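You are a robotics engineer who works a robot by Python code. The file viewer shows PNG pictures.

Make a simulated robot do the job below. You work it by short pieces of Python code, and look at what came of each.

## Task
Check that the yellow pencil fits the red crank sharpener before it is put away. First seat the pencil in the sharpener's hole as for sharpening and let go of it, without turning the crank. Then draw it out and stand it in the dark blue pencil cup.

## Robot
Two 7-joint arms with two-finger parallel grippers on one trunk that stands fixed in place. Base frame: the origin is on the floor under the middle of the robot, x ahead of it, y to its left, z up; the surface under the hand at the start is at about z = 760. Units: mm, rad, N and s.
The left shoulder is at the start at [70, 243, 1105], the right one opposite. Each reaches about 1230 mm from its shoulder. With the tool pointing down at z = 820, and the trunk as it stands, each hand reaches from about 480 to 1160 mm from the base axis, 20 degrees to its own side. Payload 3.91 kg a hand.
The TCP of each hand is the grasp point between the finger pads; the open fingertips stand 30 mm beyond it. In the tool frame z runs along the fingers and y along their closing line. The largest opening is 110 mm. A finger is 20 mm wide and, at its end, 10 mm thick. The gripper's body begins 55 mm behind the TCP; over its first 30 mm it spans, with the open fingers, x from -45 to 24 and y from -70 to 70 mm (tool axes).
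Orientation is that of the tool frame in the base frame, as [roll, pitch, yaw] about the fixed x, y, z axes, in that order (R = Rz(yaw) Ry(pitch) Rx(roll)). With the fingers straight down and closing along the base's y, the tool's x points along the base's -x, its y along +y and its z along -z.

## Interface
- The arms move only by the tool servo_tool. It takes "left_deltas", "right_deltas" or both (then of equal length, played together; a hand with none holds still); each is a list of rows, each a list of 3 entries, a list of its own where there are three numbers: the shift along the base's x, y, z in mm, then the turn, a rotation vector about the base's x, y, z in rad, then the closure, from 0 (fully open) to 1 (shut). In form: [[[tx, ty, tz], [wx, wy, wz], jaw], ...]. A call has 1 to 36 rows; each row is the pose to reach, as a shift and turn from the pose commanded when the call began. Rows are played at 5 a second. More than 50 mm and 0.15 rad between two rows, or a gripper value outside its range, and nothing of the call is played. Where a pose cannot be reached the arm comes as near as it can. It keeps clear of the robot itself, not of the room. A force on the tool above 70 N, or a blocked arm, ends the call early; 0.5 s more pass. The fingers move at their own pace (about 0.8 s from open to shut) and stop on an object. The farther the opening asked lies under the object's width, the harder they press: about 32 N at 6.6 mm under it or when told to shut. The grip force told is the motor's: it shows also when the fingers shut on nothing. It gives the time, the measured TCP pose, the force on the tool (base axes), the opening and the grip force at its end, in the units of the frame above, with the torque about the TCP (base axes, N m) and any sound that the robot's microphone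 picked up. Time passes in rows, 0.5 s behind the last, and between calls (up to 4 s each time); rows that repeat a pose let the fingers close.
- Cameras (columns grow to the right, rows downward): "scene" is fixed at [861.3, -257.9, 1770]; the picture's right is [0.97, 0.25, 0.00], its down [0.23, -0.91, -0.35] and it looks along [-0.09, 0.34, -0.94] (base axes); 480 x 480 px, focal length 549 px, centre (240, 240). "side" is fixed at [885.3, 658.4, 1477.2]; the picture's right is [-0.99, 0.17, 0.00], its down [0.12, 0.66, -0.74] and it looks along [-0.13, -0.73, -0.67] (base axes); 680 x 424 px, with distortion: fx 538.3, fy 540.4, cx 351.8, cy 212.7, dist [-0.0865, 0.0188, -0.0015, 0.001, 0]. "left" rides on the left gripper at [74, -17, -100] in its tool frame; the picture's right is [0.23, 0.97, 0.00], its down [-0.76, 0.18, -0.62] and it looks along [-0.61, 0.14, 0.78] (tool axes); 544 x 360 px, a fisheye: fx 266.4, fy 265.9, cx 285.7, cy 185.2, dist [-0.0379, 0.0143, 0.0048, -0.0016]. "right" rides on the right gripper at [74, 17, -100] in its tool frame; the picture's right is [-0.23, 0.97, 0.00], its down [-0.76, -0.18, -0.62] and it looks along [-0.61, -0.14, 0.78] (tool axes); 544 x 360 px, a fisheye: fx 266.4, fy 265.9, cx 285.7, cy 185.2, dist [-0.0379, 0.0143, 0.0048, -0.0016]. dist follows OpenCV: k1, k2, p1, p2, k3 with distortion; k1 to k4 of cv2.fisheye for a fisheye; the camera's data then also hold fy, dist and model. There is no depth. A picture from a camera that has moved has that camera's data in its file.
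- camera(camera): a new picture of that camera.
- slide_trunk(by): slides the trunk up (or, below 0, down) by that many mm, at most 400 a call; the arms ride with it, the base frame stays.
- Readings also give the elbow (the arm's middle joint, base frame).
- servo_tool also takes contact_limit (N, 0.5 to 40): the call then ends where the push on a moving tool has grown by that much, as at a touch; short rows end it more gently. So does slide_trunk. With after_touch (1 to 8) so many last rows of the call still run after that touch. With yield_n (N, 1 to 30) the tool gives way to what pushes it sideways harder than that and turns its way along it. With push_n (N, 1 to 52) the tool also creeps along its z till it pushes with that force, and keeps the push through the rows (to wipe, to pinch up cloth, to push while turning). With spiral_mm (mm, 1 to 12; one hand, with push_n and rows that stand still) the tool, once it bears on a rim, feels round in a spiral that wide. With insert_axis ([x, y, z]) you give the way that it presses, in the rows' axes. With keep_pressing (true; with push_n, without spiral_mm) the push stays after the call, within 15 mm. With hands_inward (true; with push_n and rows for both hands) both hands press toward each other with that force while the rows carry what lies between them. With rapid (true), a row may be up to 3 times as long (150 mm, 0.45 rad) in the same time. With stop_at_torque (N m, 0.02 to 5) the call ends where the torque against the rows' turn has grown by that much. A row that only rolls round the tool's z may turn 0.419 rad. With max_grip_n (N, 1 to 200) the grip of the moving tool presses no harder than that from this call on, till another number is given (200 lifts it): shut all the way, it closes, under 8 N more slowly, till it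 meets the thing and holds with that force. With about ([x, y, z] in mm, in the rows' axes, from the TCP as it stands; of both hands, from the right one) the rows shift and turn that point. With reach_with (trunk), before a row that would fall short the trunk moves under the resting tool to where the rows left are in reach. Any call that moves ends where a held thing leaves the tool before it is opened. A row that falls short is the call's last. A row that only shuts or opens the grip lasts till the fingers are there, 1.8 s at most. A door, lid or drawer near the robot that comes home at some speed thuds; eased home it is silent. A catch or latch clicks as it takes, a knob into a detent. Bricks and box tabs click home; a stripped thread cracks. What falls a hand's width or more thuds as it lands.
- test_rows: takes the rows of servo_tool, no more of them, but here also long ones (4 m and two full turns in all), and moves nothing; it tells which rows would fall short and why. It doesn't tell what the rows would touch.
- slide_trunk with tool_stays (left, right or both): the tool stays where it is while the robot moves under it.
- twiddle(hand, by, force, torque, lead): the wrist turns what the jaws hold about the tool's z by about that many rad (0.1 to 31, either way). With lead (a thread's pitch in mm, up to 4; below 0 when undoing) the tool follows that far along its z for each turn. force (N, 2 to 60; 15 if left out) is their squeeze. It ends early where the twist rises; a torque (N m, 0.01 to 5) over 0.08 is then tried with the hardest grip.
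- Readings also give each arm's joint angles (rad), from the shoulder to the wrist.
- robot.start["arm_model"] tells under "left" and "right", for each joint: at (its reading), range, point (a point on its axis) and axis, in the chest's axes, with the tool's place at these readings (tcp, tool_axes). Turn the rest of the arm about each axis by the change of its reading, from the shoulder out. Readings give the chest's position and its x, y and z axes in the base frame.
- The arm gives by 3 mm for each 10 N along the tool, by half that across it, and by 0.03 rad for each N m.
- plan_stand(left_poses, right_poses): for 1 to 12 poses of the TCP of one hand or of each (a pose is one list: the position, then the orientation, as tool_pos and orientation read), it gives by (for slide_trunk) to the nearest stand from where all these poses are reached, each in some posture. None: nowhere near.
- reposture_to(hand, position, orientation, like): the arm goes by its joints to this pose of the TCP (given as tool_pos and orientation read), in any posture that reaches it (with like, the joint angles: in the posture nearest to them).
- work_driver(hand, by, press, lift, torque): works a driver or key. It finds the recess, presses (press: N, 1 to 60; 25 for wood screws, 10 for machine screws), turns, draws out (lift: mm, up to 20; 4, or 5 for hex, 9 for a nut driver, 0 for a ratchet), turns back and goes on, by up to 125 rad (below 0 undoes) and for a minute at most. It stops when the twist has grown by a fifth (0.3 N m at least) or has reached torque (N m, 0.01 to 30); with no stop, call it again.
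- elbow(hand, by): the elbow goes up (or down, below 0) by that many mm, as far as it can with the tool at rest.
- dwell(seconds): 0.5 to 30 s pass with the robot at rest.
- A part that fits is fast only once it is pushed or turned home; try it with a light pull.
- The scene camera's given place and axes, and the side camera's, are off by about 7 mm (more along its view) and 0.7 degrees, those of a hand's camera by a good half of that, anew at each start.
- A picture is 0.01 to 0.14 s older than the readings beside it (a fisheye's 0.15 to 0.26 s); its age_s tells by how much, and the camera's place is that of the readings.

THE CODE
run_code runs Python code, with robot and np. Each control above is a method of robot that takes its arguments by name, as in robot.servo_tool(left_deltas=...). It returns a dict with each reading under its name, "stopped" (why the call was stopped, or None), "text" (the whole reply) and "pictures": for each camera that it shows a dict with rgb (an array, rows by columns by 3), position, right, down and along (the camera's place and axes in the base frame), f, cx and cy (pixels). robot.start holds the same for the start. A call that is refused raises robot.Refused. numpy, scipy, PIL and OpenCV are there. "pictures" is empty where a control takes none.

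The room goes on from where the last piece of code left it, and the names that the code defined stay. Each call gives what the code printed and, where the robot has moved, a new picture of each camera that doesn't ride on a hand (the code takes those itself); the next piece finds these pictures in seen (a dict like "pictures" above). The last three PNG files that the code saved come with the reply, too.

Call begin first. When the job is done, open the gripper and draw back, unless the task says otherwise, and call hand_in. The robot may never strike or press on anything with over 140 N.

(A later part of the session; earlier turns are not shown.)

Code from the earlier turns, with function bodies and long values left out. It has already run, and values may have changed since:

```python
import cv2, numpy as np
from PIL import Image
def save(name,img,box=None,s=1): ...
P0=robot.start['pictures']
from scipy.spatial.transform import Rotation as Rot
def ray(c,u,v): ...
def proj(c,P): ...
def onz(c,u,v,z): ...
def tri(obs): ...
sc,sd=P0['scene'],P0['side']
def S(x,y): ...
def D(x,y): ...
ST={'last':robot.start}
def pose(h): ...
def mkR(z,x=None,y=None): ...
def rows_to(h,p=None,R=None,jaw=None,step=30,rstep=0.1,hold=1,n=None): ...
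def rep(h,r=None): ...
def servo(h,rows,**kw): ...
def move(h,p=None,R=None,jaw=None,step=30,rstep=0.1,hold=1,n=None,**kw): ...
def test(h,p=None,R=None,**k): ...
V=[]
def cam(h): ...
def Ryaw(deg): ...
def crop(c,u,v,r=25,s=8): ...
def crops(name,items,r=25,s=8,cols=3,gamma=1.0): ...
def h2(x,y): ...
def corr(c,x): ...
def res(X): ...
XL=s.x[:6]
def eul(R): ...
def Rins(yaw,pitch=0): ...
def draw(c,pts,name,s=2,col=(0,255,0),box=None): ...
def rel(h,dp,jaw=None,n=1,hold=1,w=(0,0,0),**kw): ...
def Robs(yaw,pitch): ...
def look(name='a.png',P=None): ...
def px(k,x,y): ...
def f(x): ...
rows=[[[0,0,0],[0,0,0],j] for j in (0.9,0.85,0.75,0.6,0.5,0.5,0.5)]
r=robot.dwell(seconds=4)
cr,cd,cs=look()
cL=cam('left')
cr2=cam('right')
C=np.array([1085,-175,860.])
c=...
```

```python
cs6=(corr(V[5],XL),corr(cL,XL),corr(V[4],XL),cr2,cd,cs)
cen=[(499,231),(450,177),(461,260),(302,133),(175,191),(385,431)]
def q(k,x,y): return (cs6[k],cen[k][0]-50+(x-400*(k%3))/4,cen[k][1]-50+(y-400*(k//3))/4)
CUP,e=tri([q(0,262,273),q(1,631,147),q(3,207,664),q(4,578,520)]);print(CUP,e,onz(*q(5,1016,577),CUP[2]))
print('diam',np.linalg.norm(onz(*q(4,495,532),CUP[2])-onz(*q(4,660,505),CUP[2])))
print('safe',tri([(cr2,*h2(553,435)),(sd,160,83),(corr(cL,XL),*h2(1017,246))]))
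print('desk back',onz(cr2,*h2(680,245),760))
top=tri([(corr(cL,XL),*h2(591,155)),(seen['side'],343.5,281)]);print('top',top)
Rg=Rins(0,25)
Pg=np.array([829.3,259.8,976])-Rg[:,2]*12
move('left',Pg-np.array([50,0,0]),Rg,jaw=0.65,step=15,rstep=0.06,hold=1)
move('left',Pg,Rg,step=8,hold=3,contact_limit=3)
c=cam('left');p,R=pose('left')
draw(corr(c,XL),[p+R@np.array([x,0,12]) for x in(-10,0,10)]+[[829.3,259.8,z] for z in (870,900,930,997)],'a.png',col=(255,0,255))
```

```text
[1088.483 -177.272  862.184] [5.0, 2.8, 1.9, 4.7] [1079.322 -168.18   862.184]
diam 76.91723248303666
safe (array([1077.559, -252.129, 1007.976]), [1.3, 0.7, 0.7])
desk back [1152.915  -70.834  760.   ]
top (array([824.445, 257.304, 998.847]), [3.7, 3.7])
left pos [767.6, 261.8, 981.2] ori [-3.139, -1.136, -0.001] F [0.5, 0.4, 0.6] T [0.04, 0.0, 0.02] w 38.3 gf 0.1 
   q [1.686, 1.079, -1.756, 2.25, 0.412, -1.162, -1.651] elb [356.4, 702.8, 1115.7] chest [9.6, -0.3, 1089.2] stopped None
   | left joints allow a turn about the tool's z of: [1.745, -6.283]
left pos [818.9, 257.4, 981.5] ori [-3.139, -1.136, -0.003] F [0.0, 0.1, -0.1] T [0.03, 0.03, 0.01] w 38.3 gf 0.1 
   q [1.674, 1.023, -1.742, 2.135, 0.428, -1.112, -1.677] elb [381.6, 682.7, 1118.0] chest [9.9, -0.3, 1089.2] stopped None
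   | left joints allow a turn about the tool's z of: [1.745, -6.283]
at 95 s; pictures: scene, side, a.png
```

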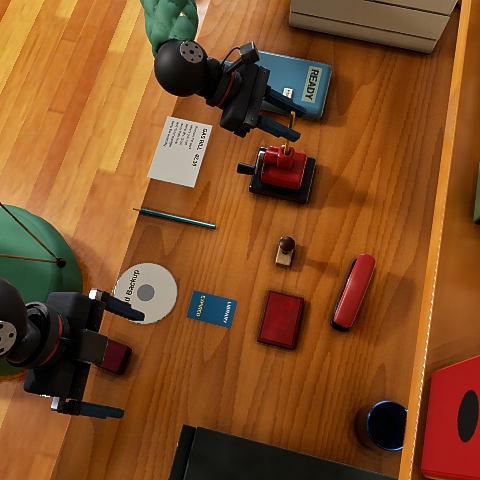

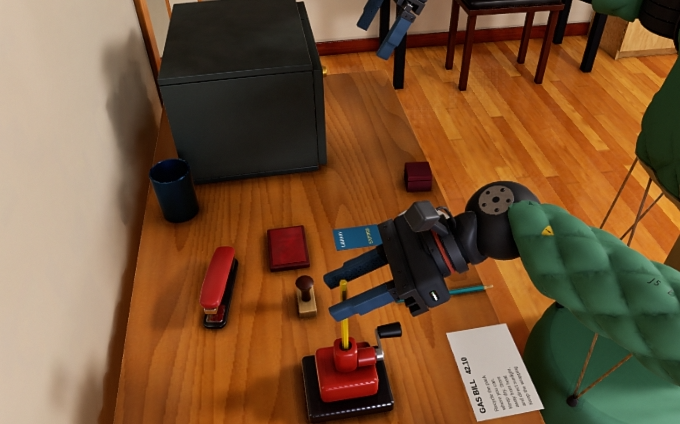

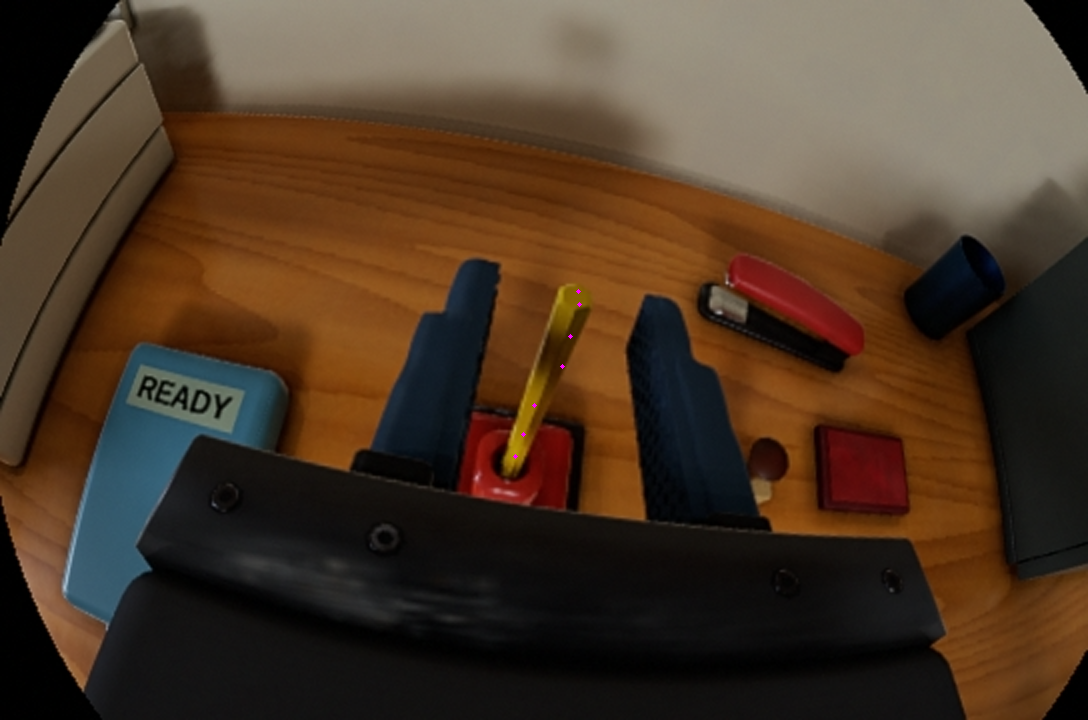

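```python
rel('left',[0,2.7,0],n=2,hold=2,jaw=0.82)
c=cam('left');save('a.png',c['rgb'],(200,100,380,270),4)
rel('left',[0,0,0],jaw=1.0,hold=4,max_grip_n=25)
pg,Rg_=pose('left')
r=rel('left',[0,0,60],n=20,hold=1,contact_limit=6)
c=cam('left');save('b.png',c['rgb'],None,2)
```

```text
left pos [817.6, 260.0, 979.9] ori [-3.141, -1.134, -0.001] F [0.4, -0.2, 0.5] T [-0.01, 0.0, 0.01] w 19.4 gf 0.0 
   q [1.674, 1.026, -1.742, 2.135, 0.431, -1.107, -1.681] elb [380.2, 688.0, 1116.4] chest [9.9, -0.2, 1089.2] stopped None
   | left joints allow a turn about the tool's z of: [1.745, -6.283]
left pos [818.7, 261.2, 982.3] ori [-3.139, -1.136, -0.001] F [-0.5, -0.8, 1.1] T [0.01, -0.01, 0.01] w 6.7 gf 27.4 
   q [1.674, 1.028, -1.742, 2.136, 0.429, -1.107, -1.681] elb [375.6, 685.3, 1114.9] chest [9.9, -0.2, 1089.2] stopped None
   | left joints allow a turn about the tool's z of: [1.745, -6.283]
left pos [821.0, 261.2, 1041.2] ori [-3.141, -1.136, 0.0] F [0.4, 0.6, -0.7] T [0.0, 0.01, -0.03] w 6.6 gf 27.7 
   q [1.761, 1.028, -1.716, 2.131, 0.55, -1.126, -1.745] elb [377.2, 685.3, 1142.2] chest [9.8, -0.2, 1088.9] stopped None
   | left joints allow a turn about the tool's z of: [1.745, -6.283]
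at 102 s; pictures: scene, side, a.png, b.png
```

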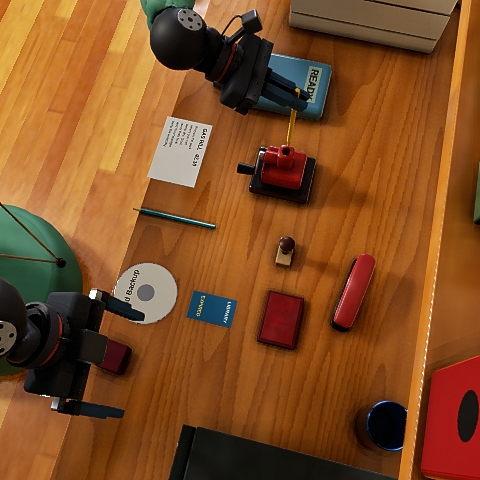

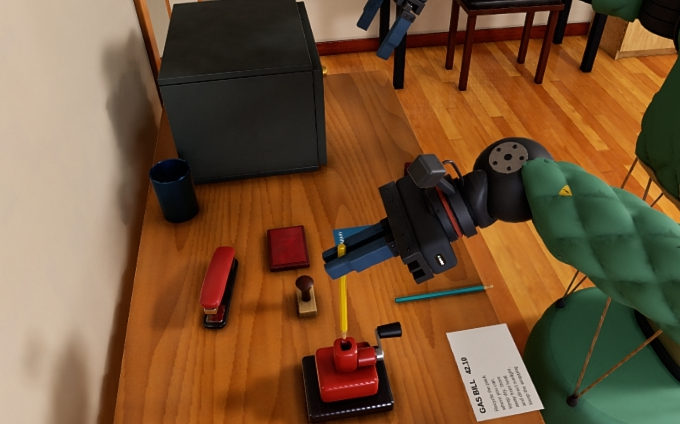

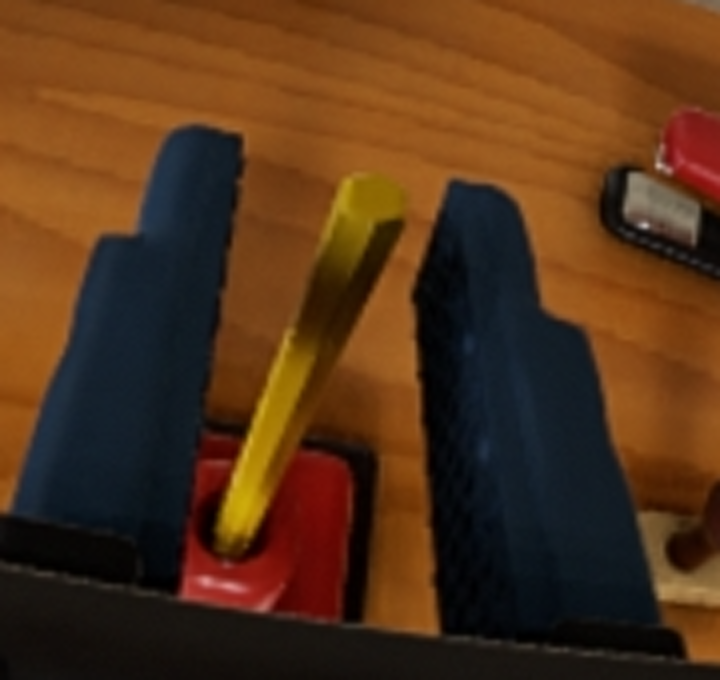

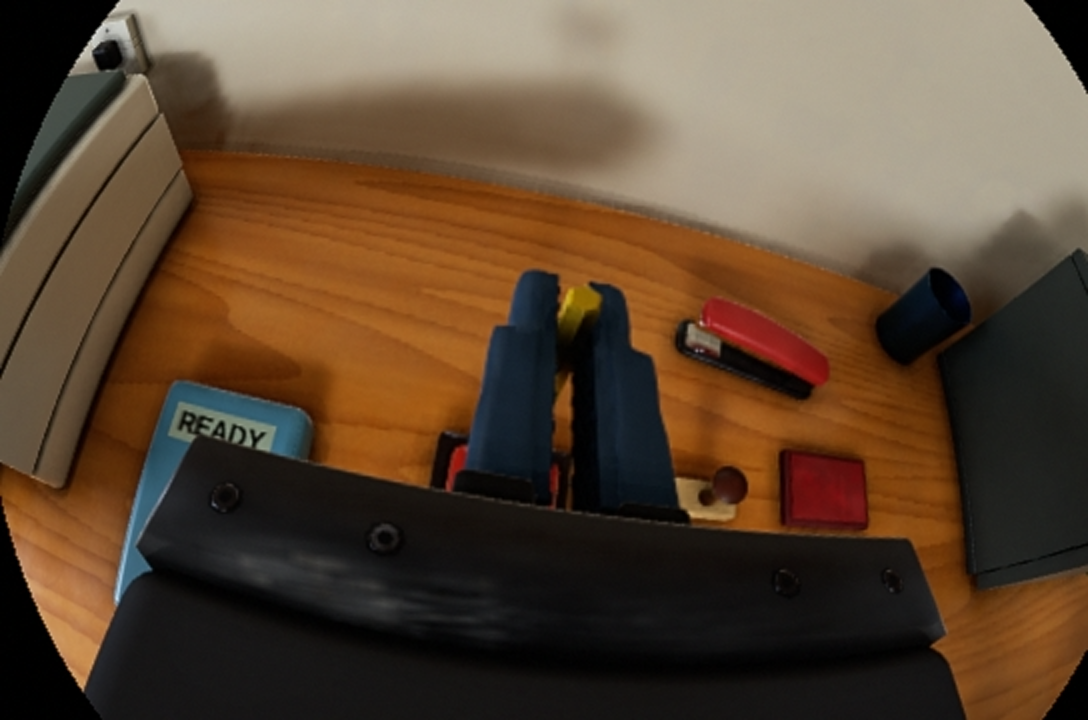

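```python
tipT=Rg_.T@(np.array([829,260,827.])-pg);print(tipT)
move('left',[821,261,1075],None,step=15,hold=0)
move('right',[660,-260,1110],None,step=25,hold=0)
move('left',[1015,-115,1060],Rins(-40,25),step=20,rstep=0.06,hold=3)
cA=cam('left')
circ=lambda C,r=38.5:[C+r*np.array([np.cos(t),np.sin(t),0]) for t in np.linspace(0,2*np.pi,16,endpoint=False)]
draw(corr(cA,XL),circ(CUP),'a.png')
```

```text
[-136.511    1.384   74.756]
left pos [818.0, 261.0, 1076.9] ori [-3.139, -1.134, -0.001] F [0.2, -0.2, -0.4] T [-0.01, -0.01, 0.0] w 6.6 gf 27.3 
   q [1.799, 1.028, -1.691, 2.128, 0.614, -1.141, -1.785] elb [375.0, 686.6, 1156.5] chest [9.7, -0.3, 1088.8] stopped None
   | left joints allow a turn about the tool's z of: [1.745, -6.283]
right pos [659.0, -261.6, 1107.8] ori [-3.141, 0.53, -3.053] F [-0.4, 0.6, -1.1] T [0.01, 0.01, -0.03] w 110.2 gf 0.1 
   q [1.583, 1.068, -1.157, 2.246, 1.367, -1.641, 1.037] elb [359.8, -701.9, 1109.0] chest [8.6, -0.7, 1090.2] stopped None
   | right joints allow a turn about the tool's z of: [1.92, -4.014]
left pos [1016.5, -114.0, 1057.7] ori [-3.139, -1.135, -0.703] F [-0.3, -0.7, -0.2] T [-0.01, -0.01, -0.01] w 6.6 gf 27.5 
   q [1.772, 0.368, -1.772, 1.41, 1.073, -0.449, -2.363] elb [580.0, 402.9, 1186.6] chest [10.8, -3.1, 1091.0] stopped None
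   | left joints allow a turn about the tool's z of: [3.142, -6.283]
at 110 s; pictures: scene, side, a.png
```

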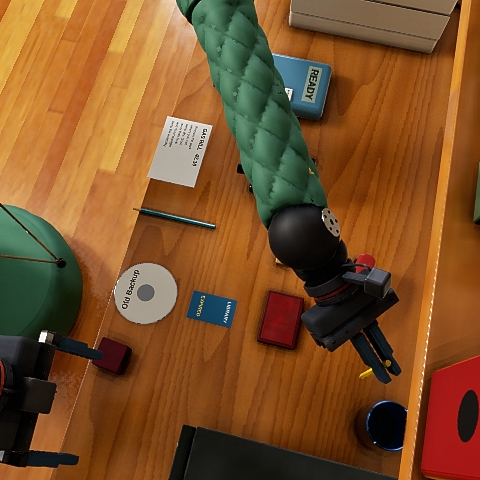

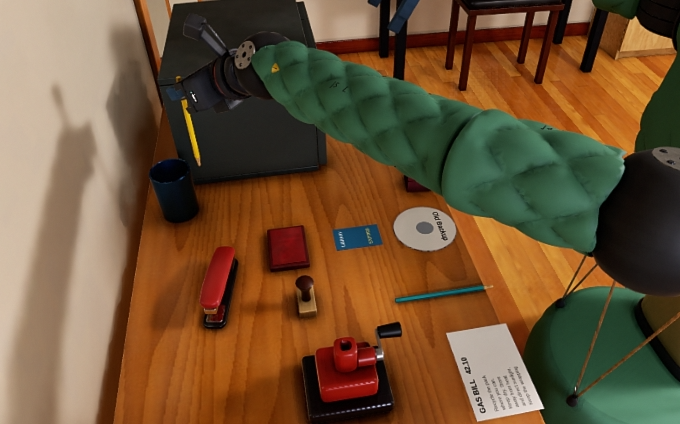

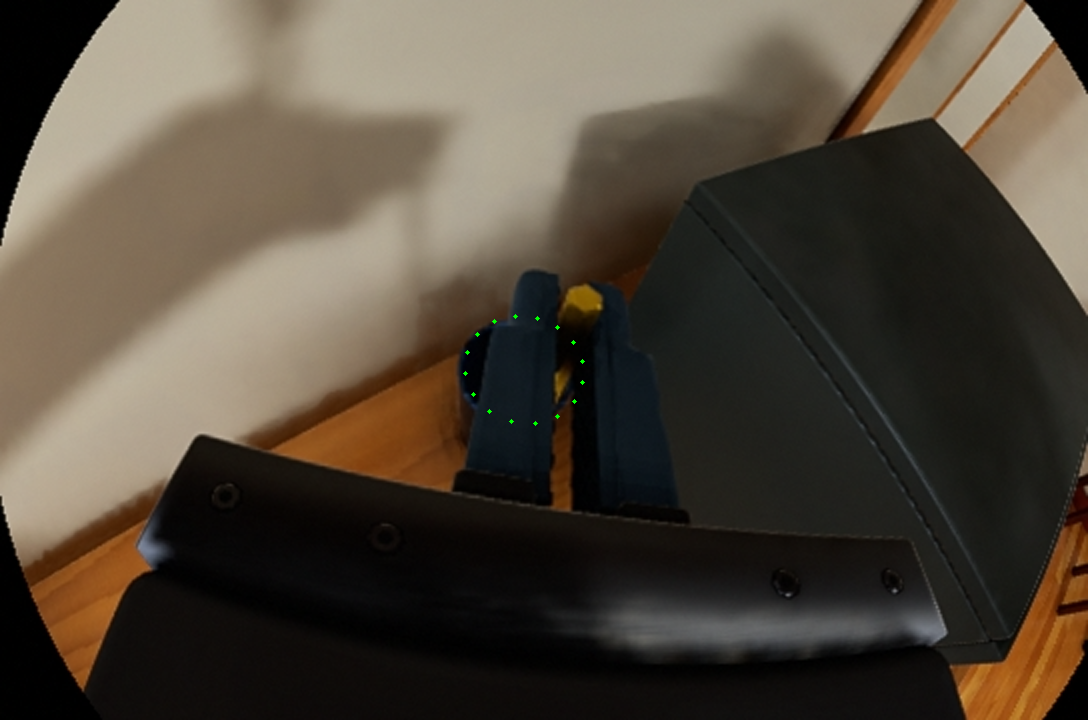

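```python
CUP=np.array([1090,-175.,860])
Rc=Rins(-40,25)
move('left',np.array([CUP[0],CUP[1],898])-Rc@tipT,Rc,step=10,hold=1,contact_limit=4)
move('left',np.array([CUP[0],CUP[1],866])-Rc@tipT,Rc,step=6,hold=2,contact_limit=3)
def cuplook():
    cd=cam('side');cs=cam('scene');cr=cam('right')
    crops('a.png',[(cd,170,160),(cs,385,415),(cr,*np.round(proj(cr,CUP)[0]))],r=65,s=4,gamma=0.7)
cuplook()
```

```text
left pos [1084.0, -170.7, 1053.6] ori [-3.139, -1.133, -0.703] F [0.6, -0.3, 0.3] T [-0.01, 0.0, 0.0] w 6.6 gf 27.5 
   q [1.756, 0.192, -1.799, 1.115, 1.342, -0.384, -2.621] elb [601.4, 310.0, 1184.5] chest [12.0, -3.0, 1090.4] stopped None
   | left joints allow a turn about the tool's z of: [0.349, -6.283]
left pos [1082.1, -166.7, 1023.1] ori [-3.139, -1.133, -0.696] F [0.3, -0.2, 0.7] T [0.01, 0.0, 0.02] w 6.6 gf 27.5 
   q [1.733, 0.197, -1.822, 1.134, 1.248, -0.358, -2.529] elb [600.5, 311.6, 1168.3] chest [10.6, -3.3, 1091.1] stopped None
   | left joints allow a turn about the tool's z of: [0.524, -6.283]
at 117 s; pictures: scene, side, a.png
```

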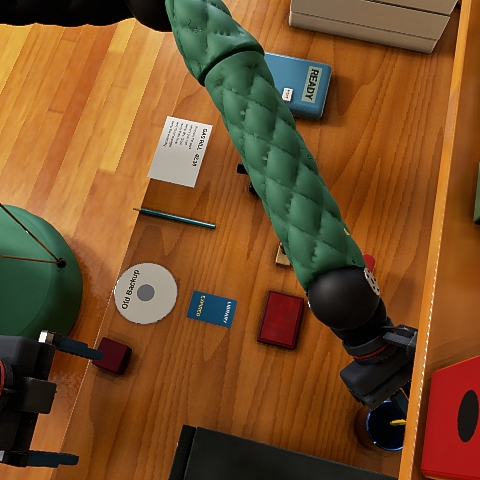

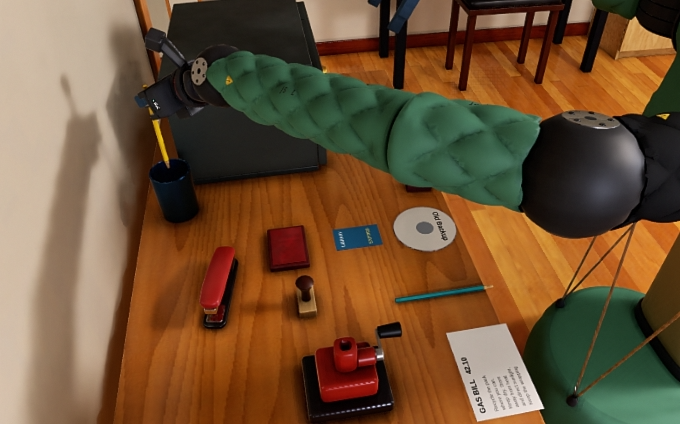

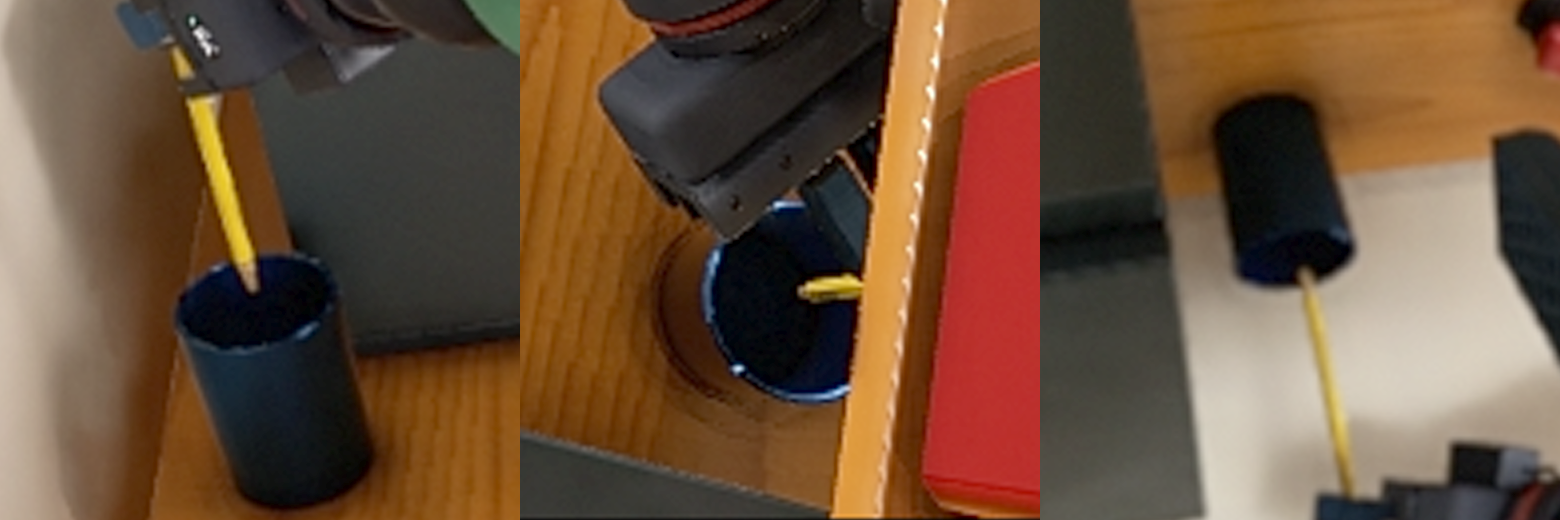

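```python
rel('left',[-1,-4,-85],n=17,hold=1,contact_limit=3)
rel('left',[0,0,-26],n=17,hold=1,contact_limit=3)
p,R=pose('left');print('tip',p+R@tipT)
cuplook()
c=cam('left');save('b.png',c['rgb'],None,2)
```

```text
left pos [1082.0, -168.3, 938.0] ori [-3.137, -1.135, -0.696] F [0.3, -0.8, 0.1] T [0.0, 0.0, 0.03] w 6.6 gf 27.1 
   q [1.623, 0.192, -1.801, 1.119, 1.061, -0.323, -2.428] elb [604.5, 307.4, 1110.0] chest [10.7, -3.3, 1091.1] stopped None
   | left joints allow a turn about the tool's z of: [3.491, -5.76]
left pos [1080.9, -170.0, 917.6] ori [-3.137, -1.135, -0.697] F [1.0, -0.2, -0.8] T [-0.02, -0.04, -0.01] w 6.6 gf 27.2 
   q [1.593, 0.192, -1.791, 1.115, 1.011, -0.319, -2.405] elb [606.9, 310.3, 1096.1] chest [10.8, -3.4, 1091.1] stopped stopped in row 16 (left hand): the force on the tool changed by as much as was asked; the commanded pose now lies on the row's line, as far along as the tool got
   | left joints allow a turn about the tool's z of: [3.316, -5.411]
   | stopped in row 16 (left hand): the force on the tool changed by as much as was asked; the commanded pose now lies on the row's line, as far along as the tool got
tip [1088.013 -177.312  762.289]
at 124 s; pictures: scene, side, a.png, b.png
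```

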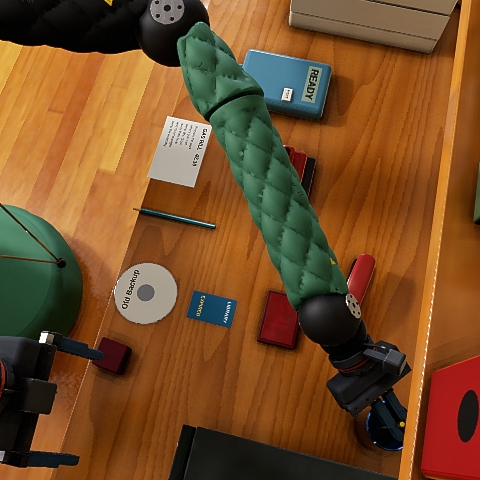

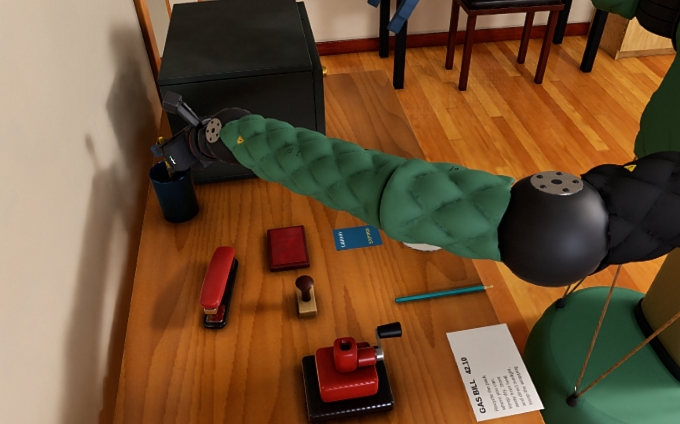

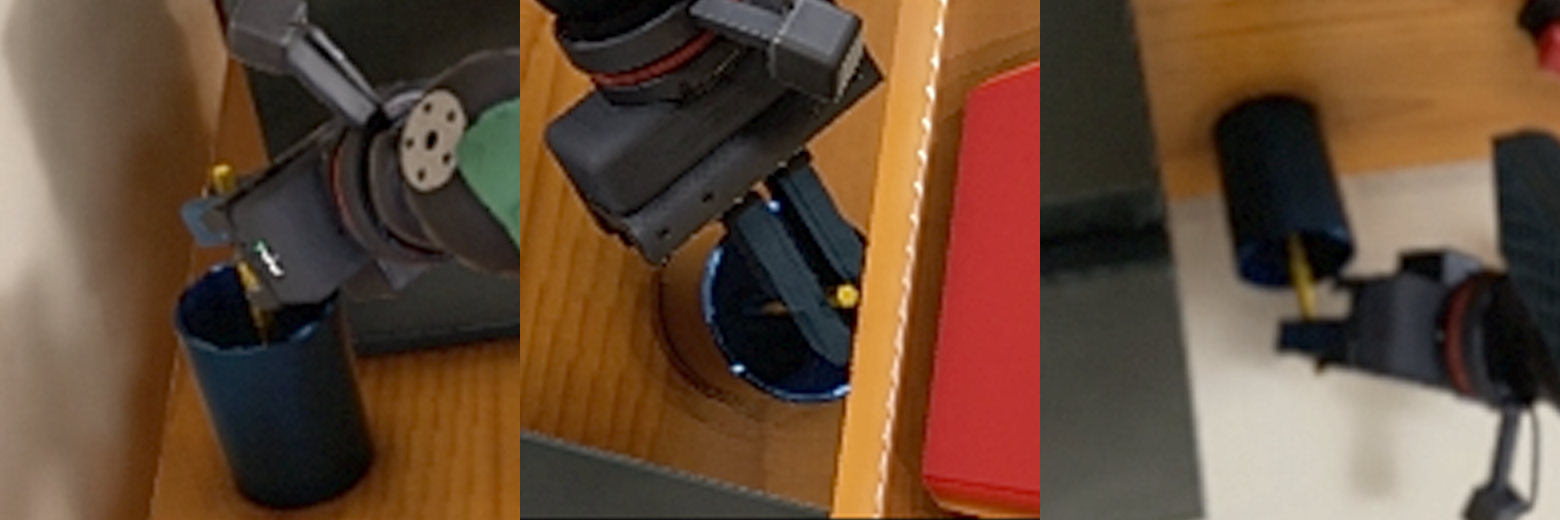

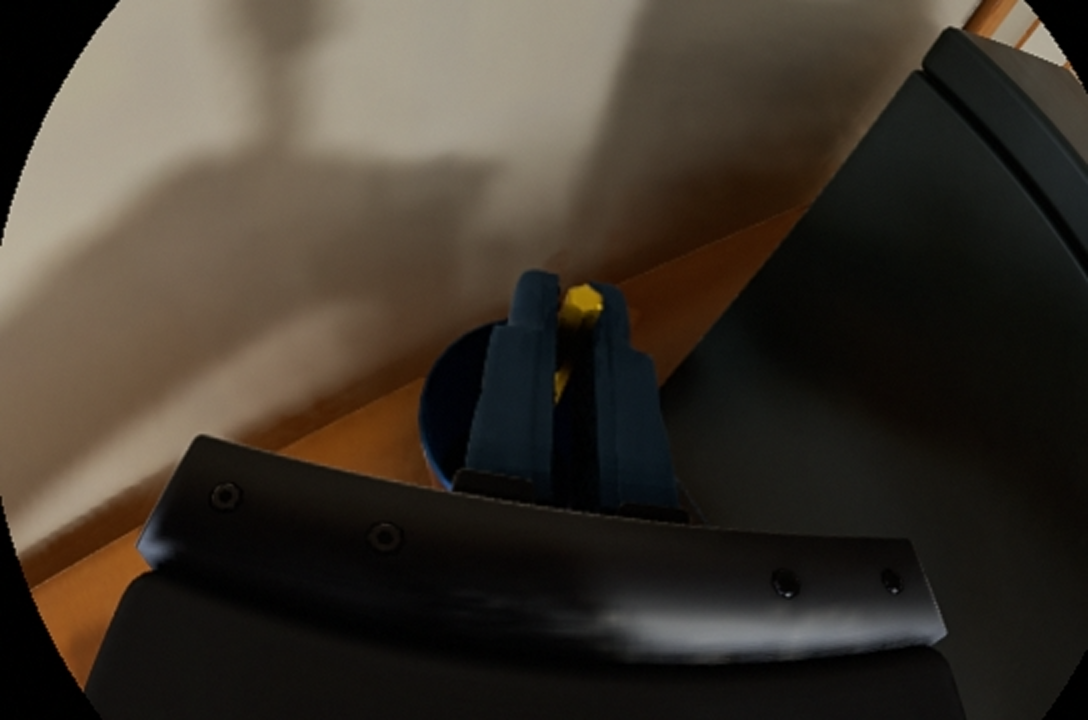

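```python
p,R=pose('left');tp=p+R@tipT
ax=R[:,1]
w=Rot.from_matrix(Rins(-40,12)@Rins(-40,25).T).as_rotvec()
rows=[[[0,0,1.0],(w*(i+1)/16).tolist(),1.0] for i in range(16)]
rows+= [rows[-1]]*2
servo('left',rows,about=(tp-p).tolist(),contact_limit=3)
p,R=pose('left');print('tip',p+R@tipT)
cuplook()
```

```text
left pos [1053.8, -147.5, 912.8] ori [3.137, -1.365, -0.689] F [0.5, 0.4, 0.0] T [-0.01, -0.01, -0.02] w 6.6 gf 27.8 
   q [1.325, 0.29, -1.417, 1.265, 0.421, -0.333, -2.218] elb [583.9, 360.5, 968.2] chest [10.4, -2.9, 1091.1] stopped None
   | left joints allow a turn about the tool's z of: [2.967, -3.491]
tip [1087.65  -177.618  763.895]
at 128 s; pictures: scene, side, a.png
```

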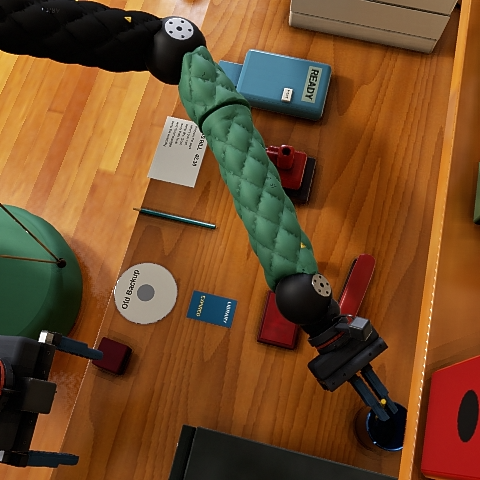

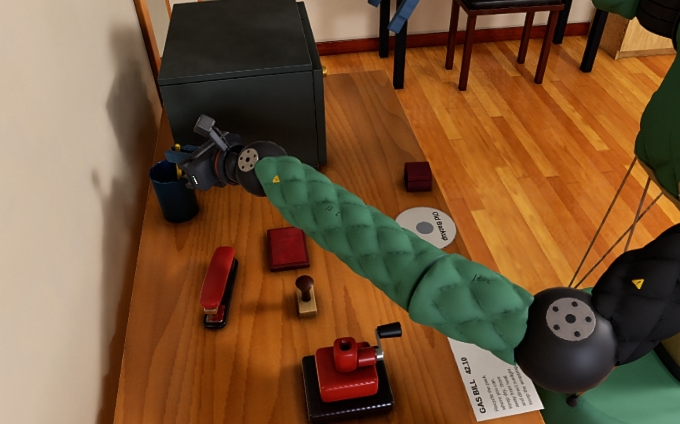

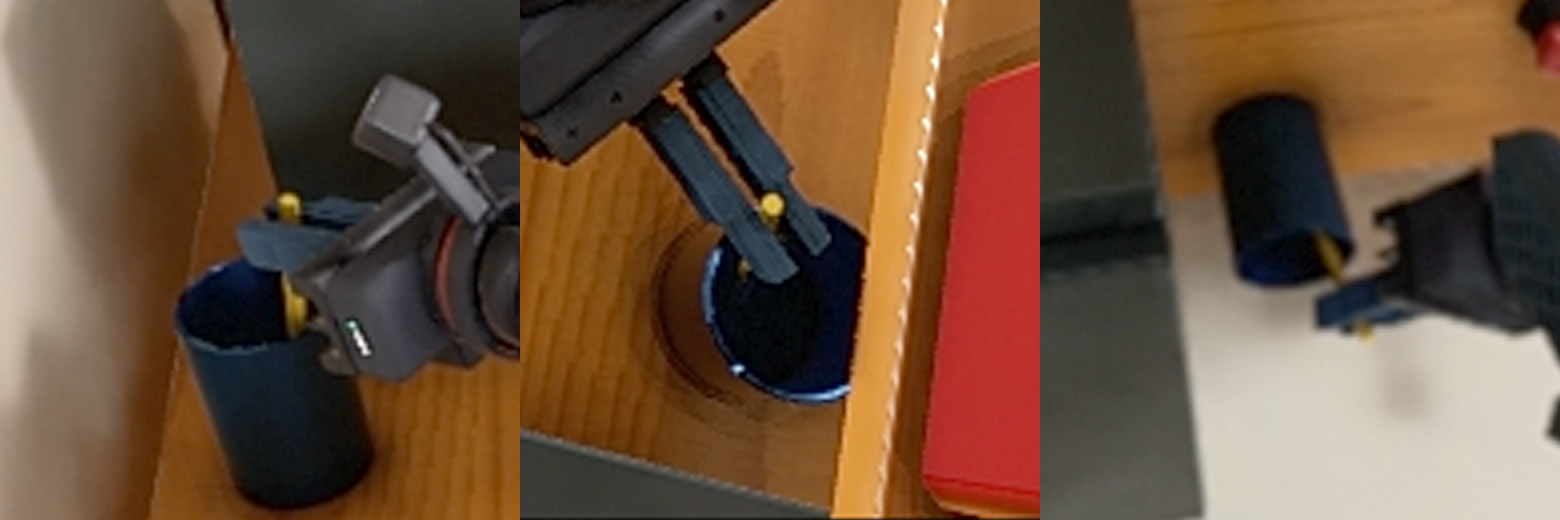

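```python
rel('left',[0,0,-1],n=1,hold=1)
servo('left',[[[0,0,0],[0,0,0],j] for j in (0.9,0.87,0.8,0.7,0.6,0.6,0.6,0.6,0.6)])
r=robot.dwell(seconds=1.5);ST['last']=r
cuplook()
c=cam('left');save('b.png',c['rgb'],None,2)
```

```text
left pos [1053.7, -147.5, 912.6] ori [3.135, -1.365, -0.689] F [-0.3, 0.2, 0.0] T [0.02, 0.03, 0.02] w 6.6 gf 27.8 
   q [1.323, 0.29, -1.415, 1.265, 0.419, -0.333, -2.218] elb [583.9, 360.5, 968.2] chest [10.3, -2.9, 1091.1] stopped None
   | left joints allow a turn about the tool's z of: [2.967, -3.491]
left pos [1054.1, -146.9, 911.7] ori [3.12, -1.365, -0.669] F [-0.6, -0.3, 0.5] T [0.02, 0.01, -0.02] w 43.6 gf 0.2 
   q [1.319, 0.29, -1.412, 1.267, 0.415, -0.332, -2.215] elb [583.7, 362.7, 962.8] chest [10.3, -2.9, 1091.1] stopped None
   | left joints allow a turn about the tool's z of: [2.967, -3.491]
at 133 s; pictures: scene, side, a.png, b.png
```

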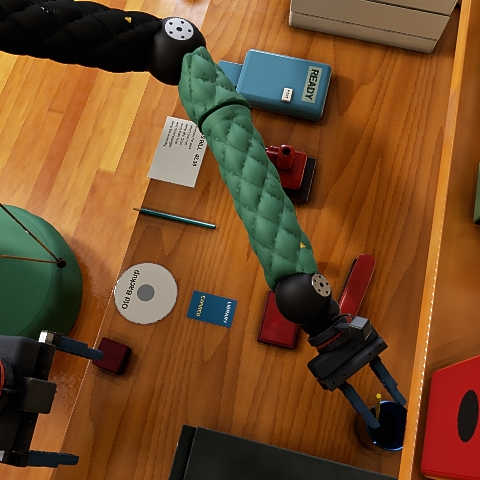

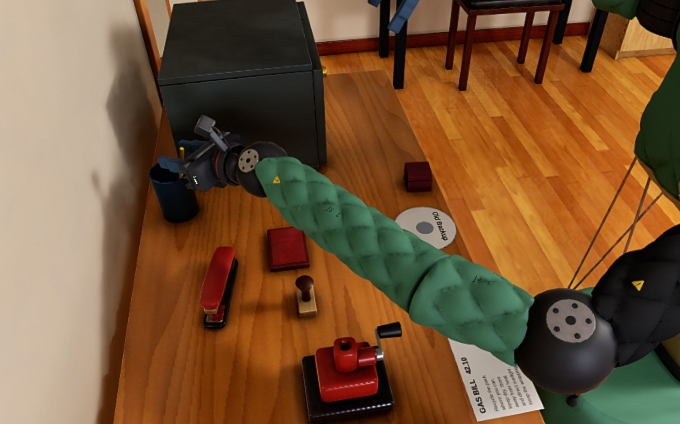

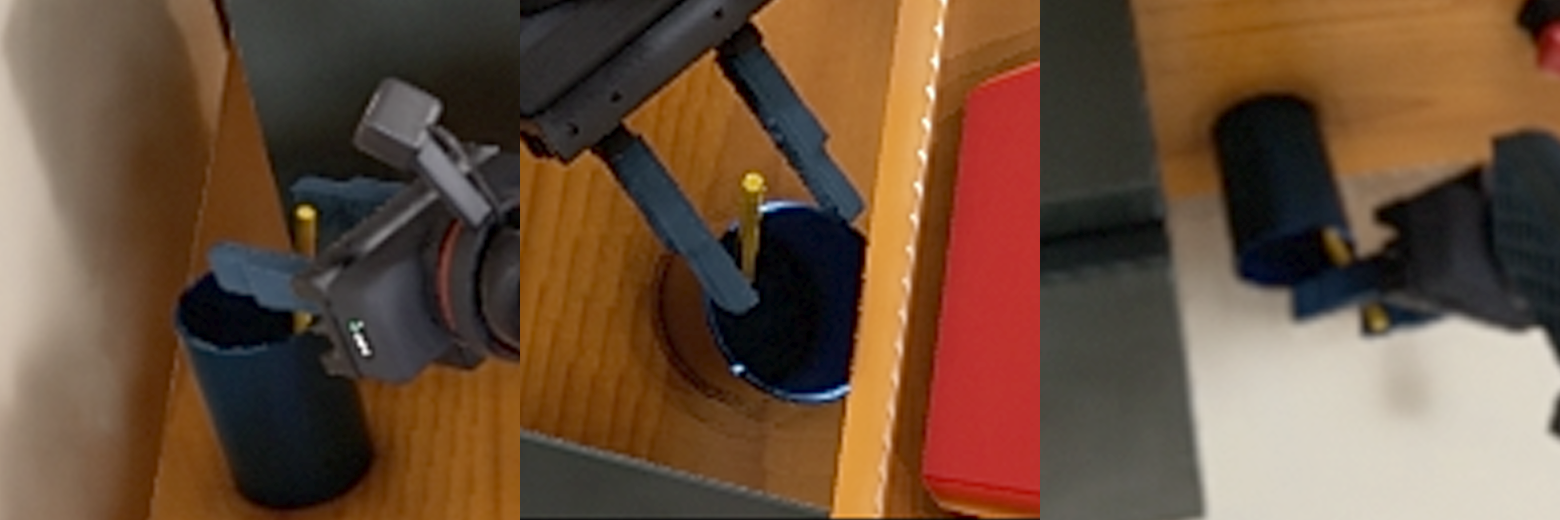

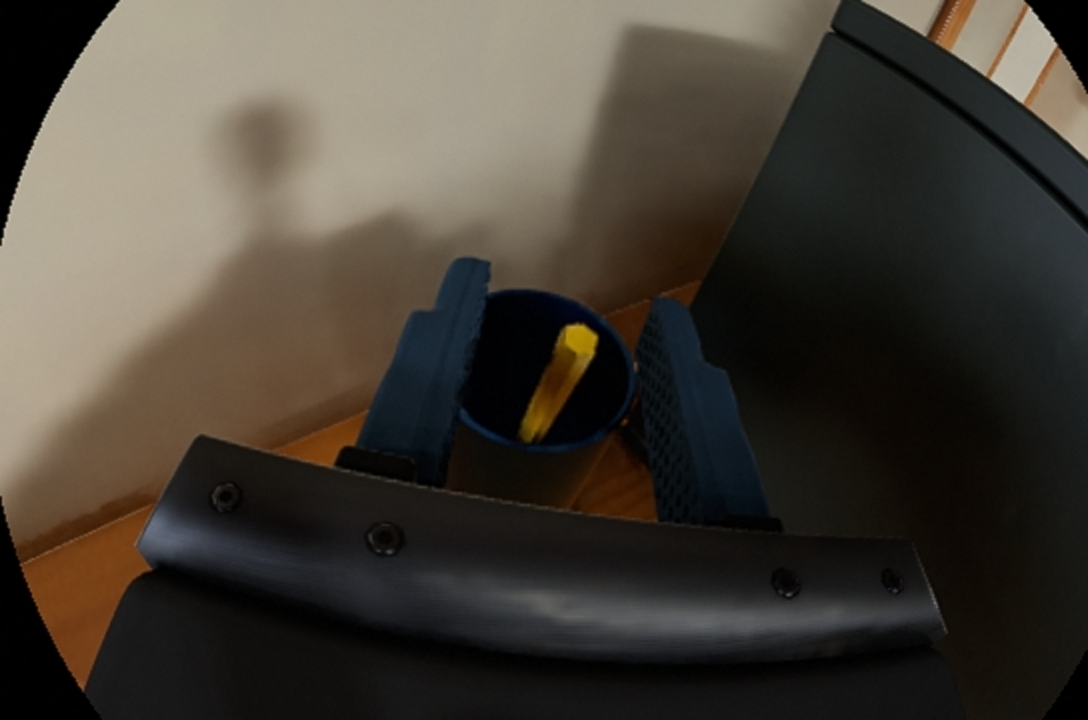

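```python
rel('left',[0,0,150],n=15,hold=0,contact_limit=5)
move('left',[900,20,1110],Rins(-35,30),step=20,hold=0)
move('left',[660,300,1140],Rins(-15,40),jaw=0.0,step=25,hold=2)
r=robot.dwell(seconds=3);ST['last']=r
cuplook()
fs=cam('scene');fd=cam('side')
Image.fromarray(cv2.resize(np.hstack([P0['scene']['rgb'],fs['rgb']]),None,fx=1.6,fy=1.6,interpolation=cv2.INTER_CUBIC)).save('b.png')
Image.fromarray(cv2.resize(np.hstack([P0['side']['rgb'][130:,130:530],fd['rgb'][130:,130:530]]),None,fx=2,fy=2,interpolation=cv2.INTER_CUBIC)).save('c.png')
```

```text
left pos [1053.7, -147.8, 1062.1] ori [3.12, -1.365, -0.669] F [-0.4, 0.3, -0.8] T [0.0, -0.03, -0.02] w 43.6 gf 0.0 
   q [1.546, 0.311, -1.508, 1.306, 0.651, -0.386, -2.236] elb [595.4, 372.2, 1083.9] chest [11.9, -2.5, 1098.7] stopped None
   | left joints allow a turn about the tool's z of: [3.142, -4.189]
left pos [901.1, 21.8, 1110.2] ori [-3.136, -1.048, -0.625] F [0.1, -0.4, -0.6] T [0.01, -0.03, 0.0] w 43.6 gf 0.1 
   q [1.803, 0.672, -1.662, 1.798, 1.065, -0.716, -2.323] elb [505.8, 549.0, 1199.3] chest [10.9, -0.3, 1098.9] stopped None
   | left joints allow a turn about the tool's z of: [1.92, -6.283]
left pos [659.9, 298.2, 1139.6] ori [3.137, -0.871, -0.255] F [-0.3, 0.2, 0.4] T [0.01, -0.03, 0.01] w 109.9 gf 0.1 
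   q [1.993, 1.279, -1.635, 2.33, 1.234, -1.136, -2.232] elb [242.2, 748.7, 1175.7] chest [7.5, -0.3, 1098.3] stopped None
   | left joints allow a turn about the tool's z of: [0.698, -5.236]
at 149 s; pictures: scene, side, a.png, b.png, c.png
```

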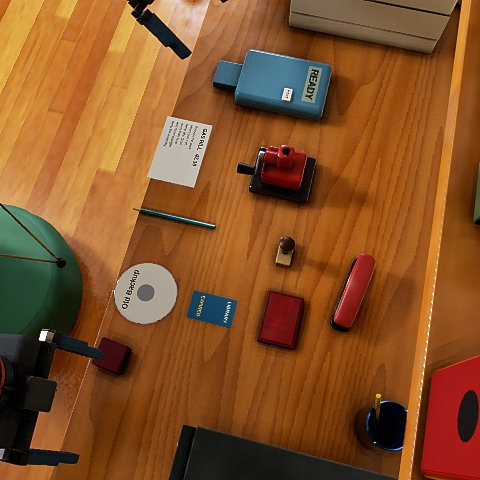

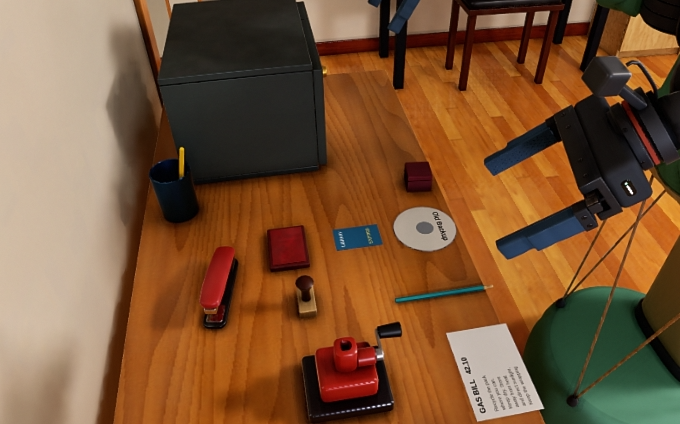

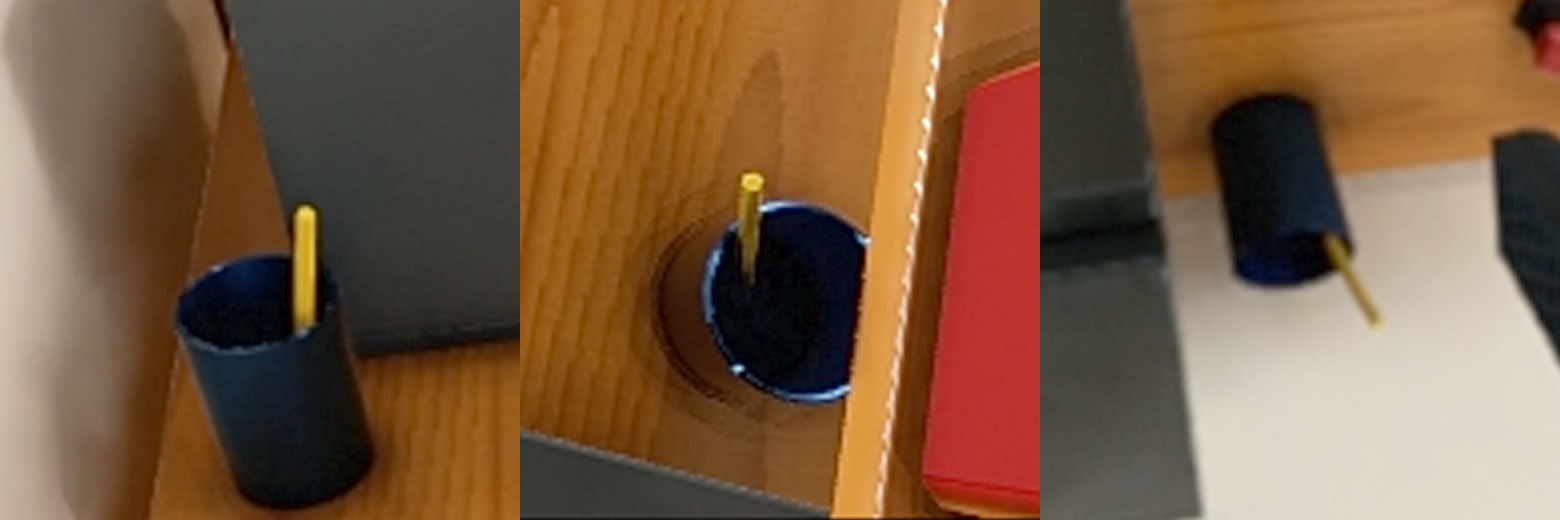

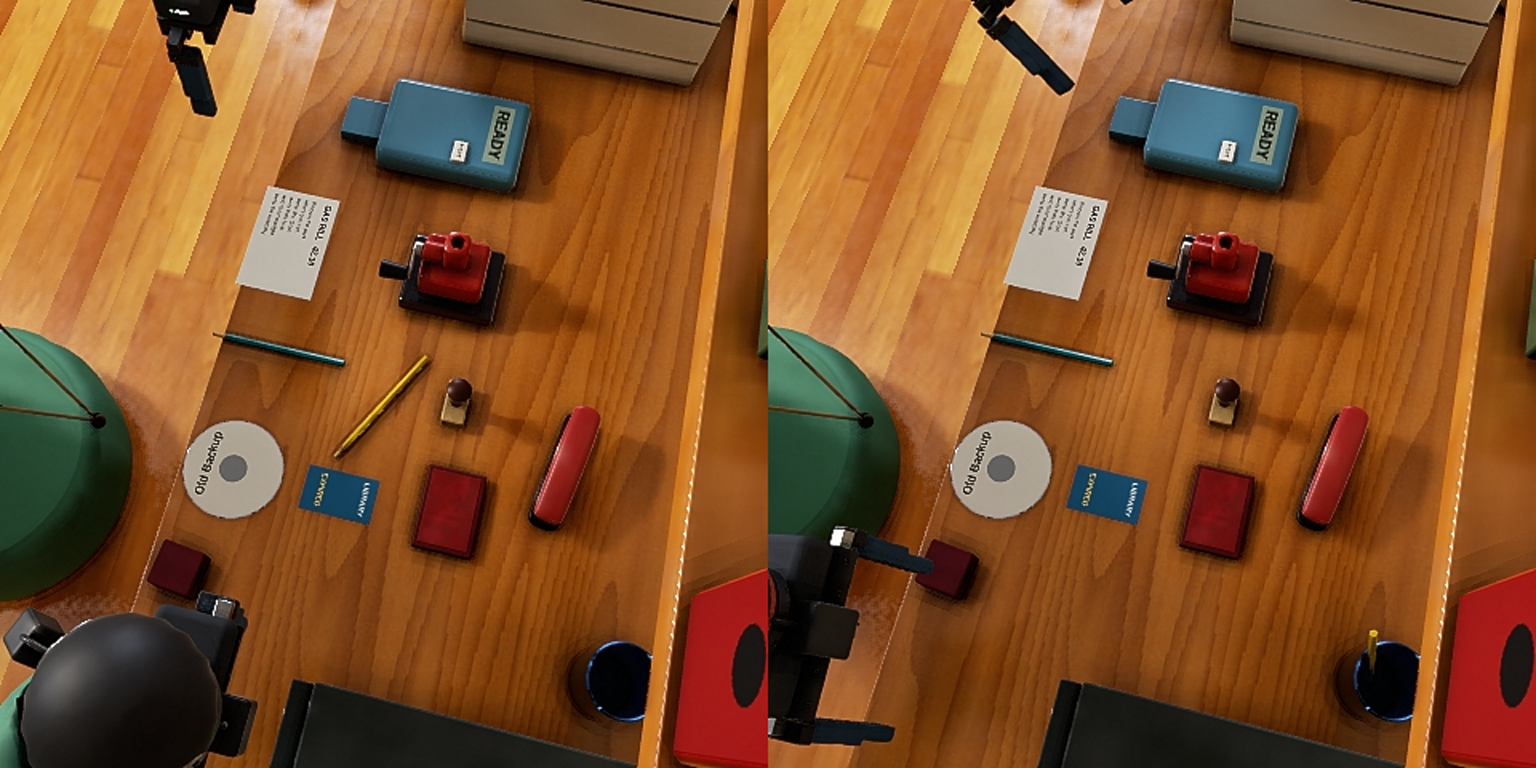

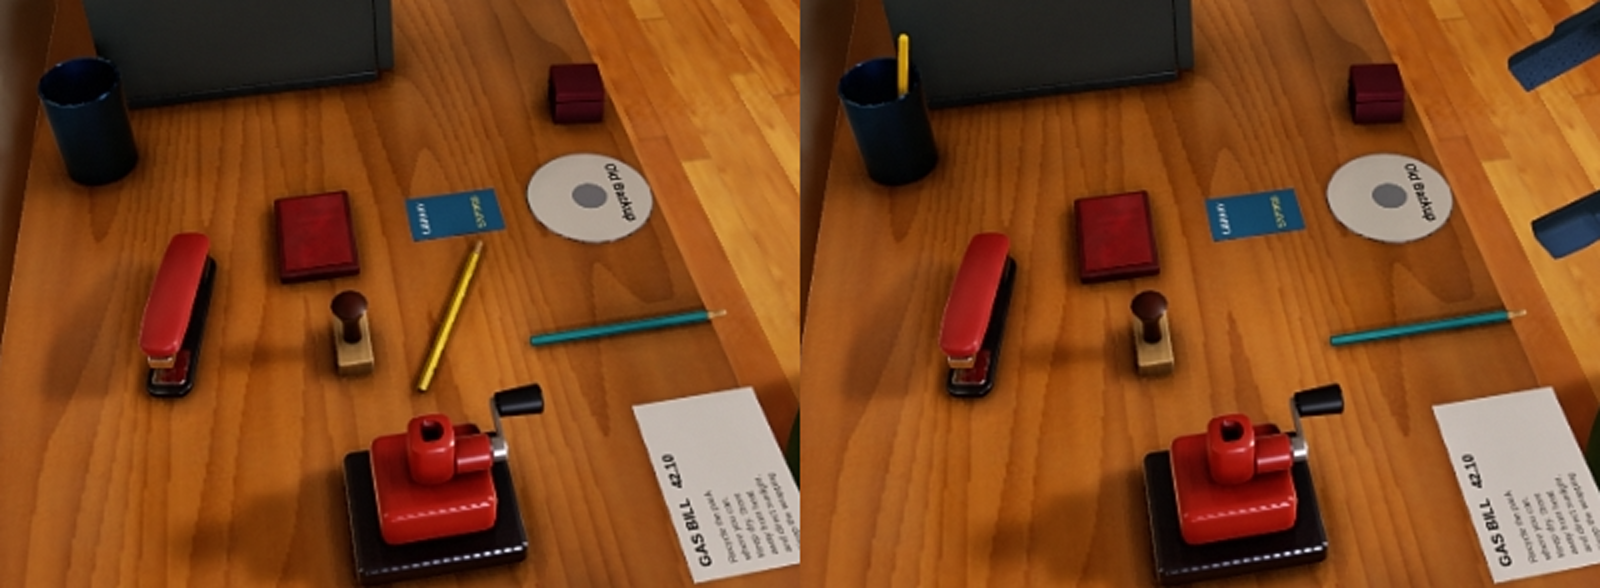

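Request:
hand_in()

```text
Handed in.
```

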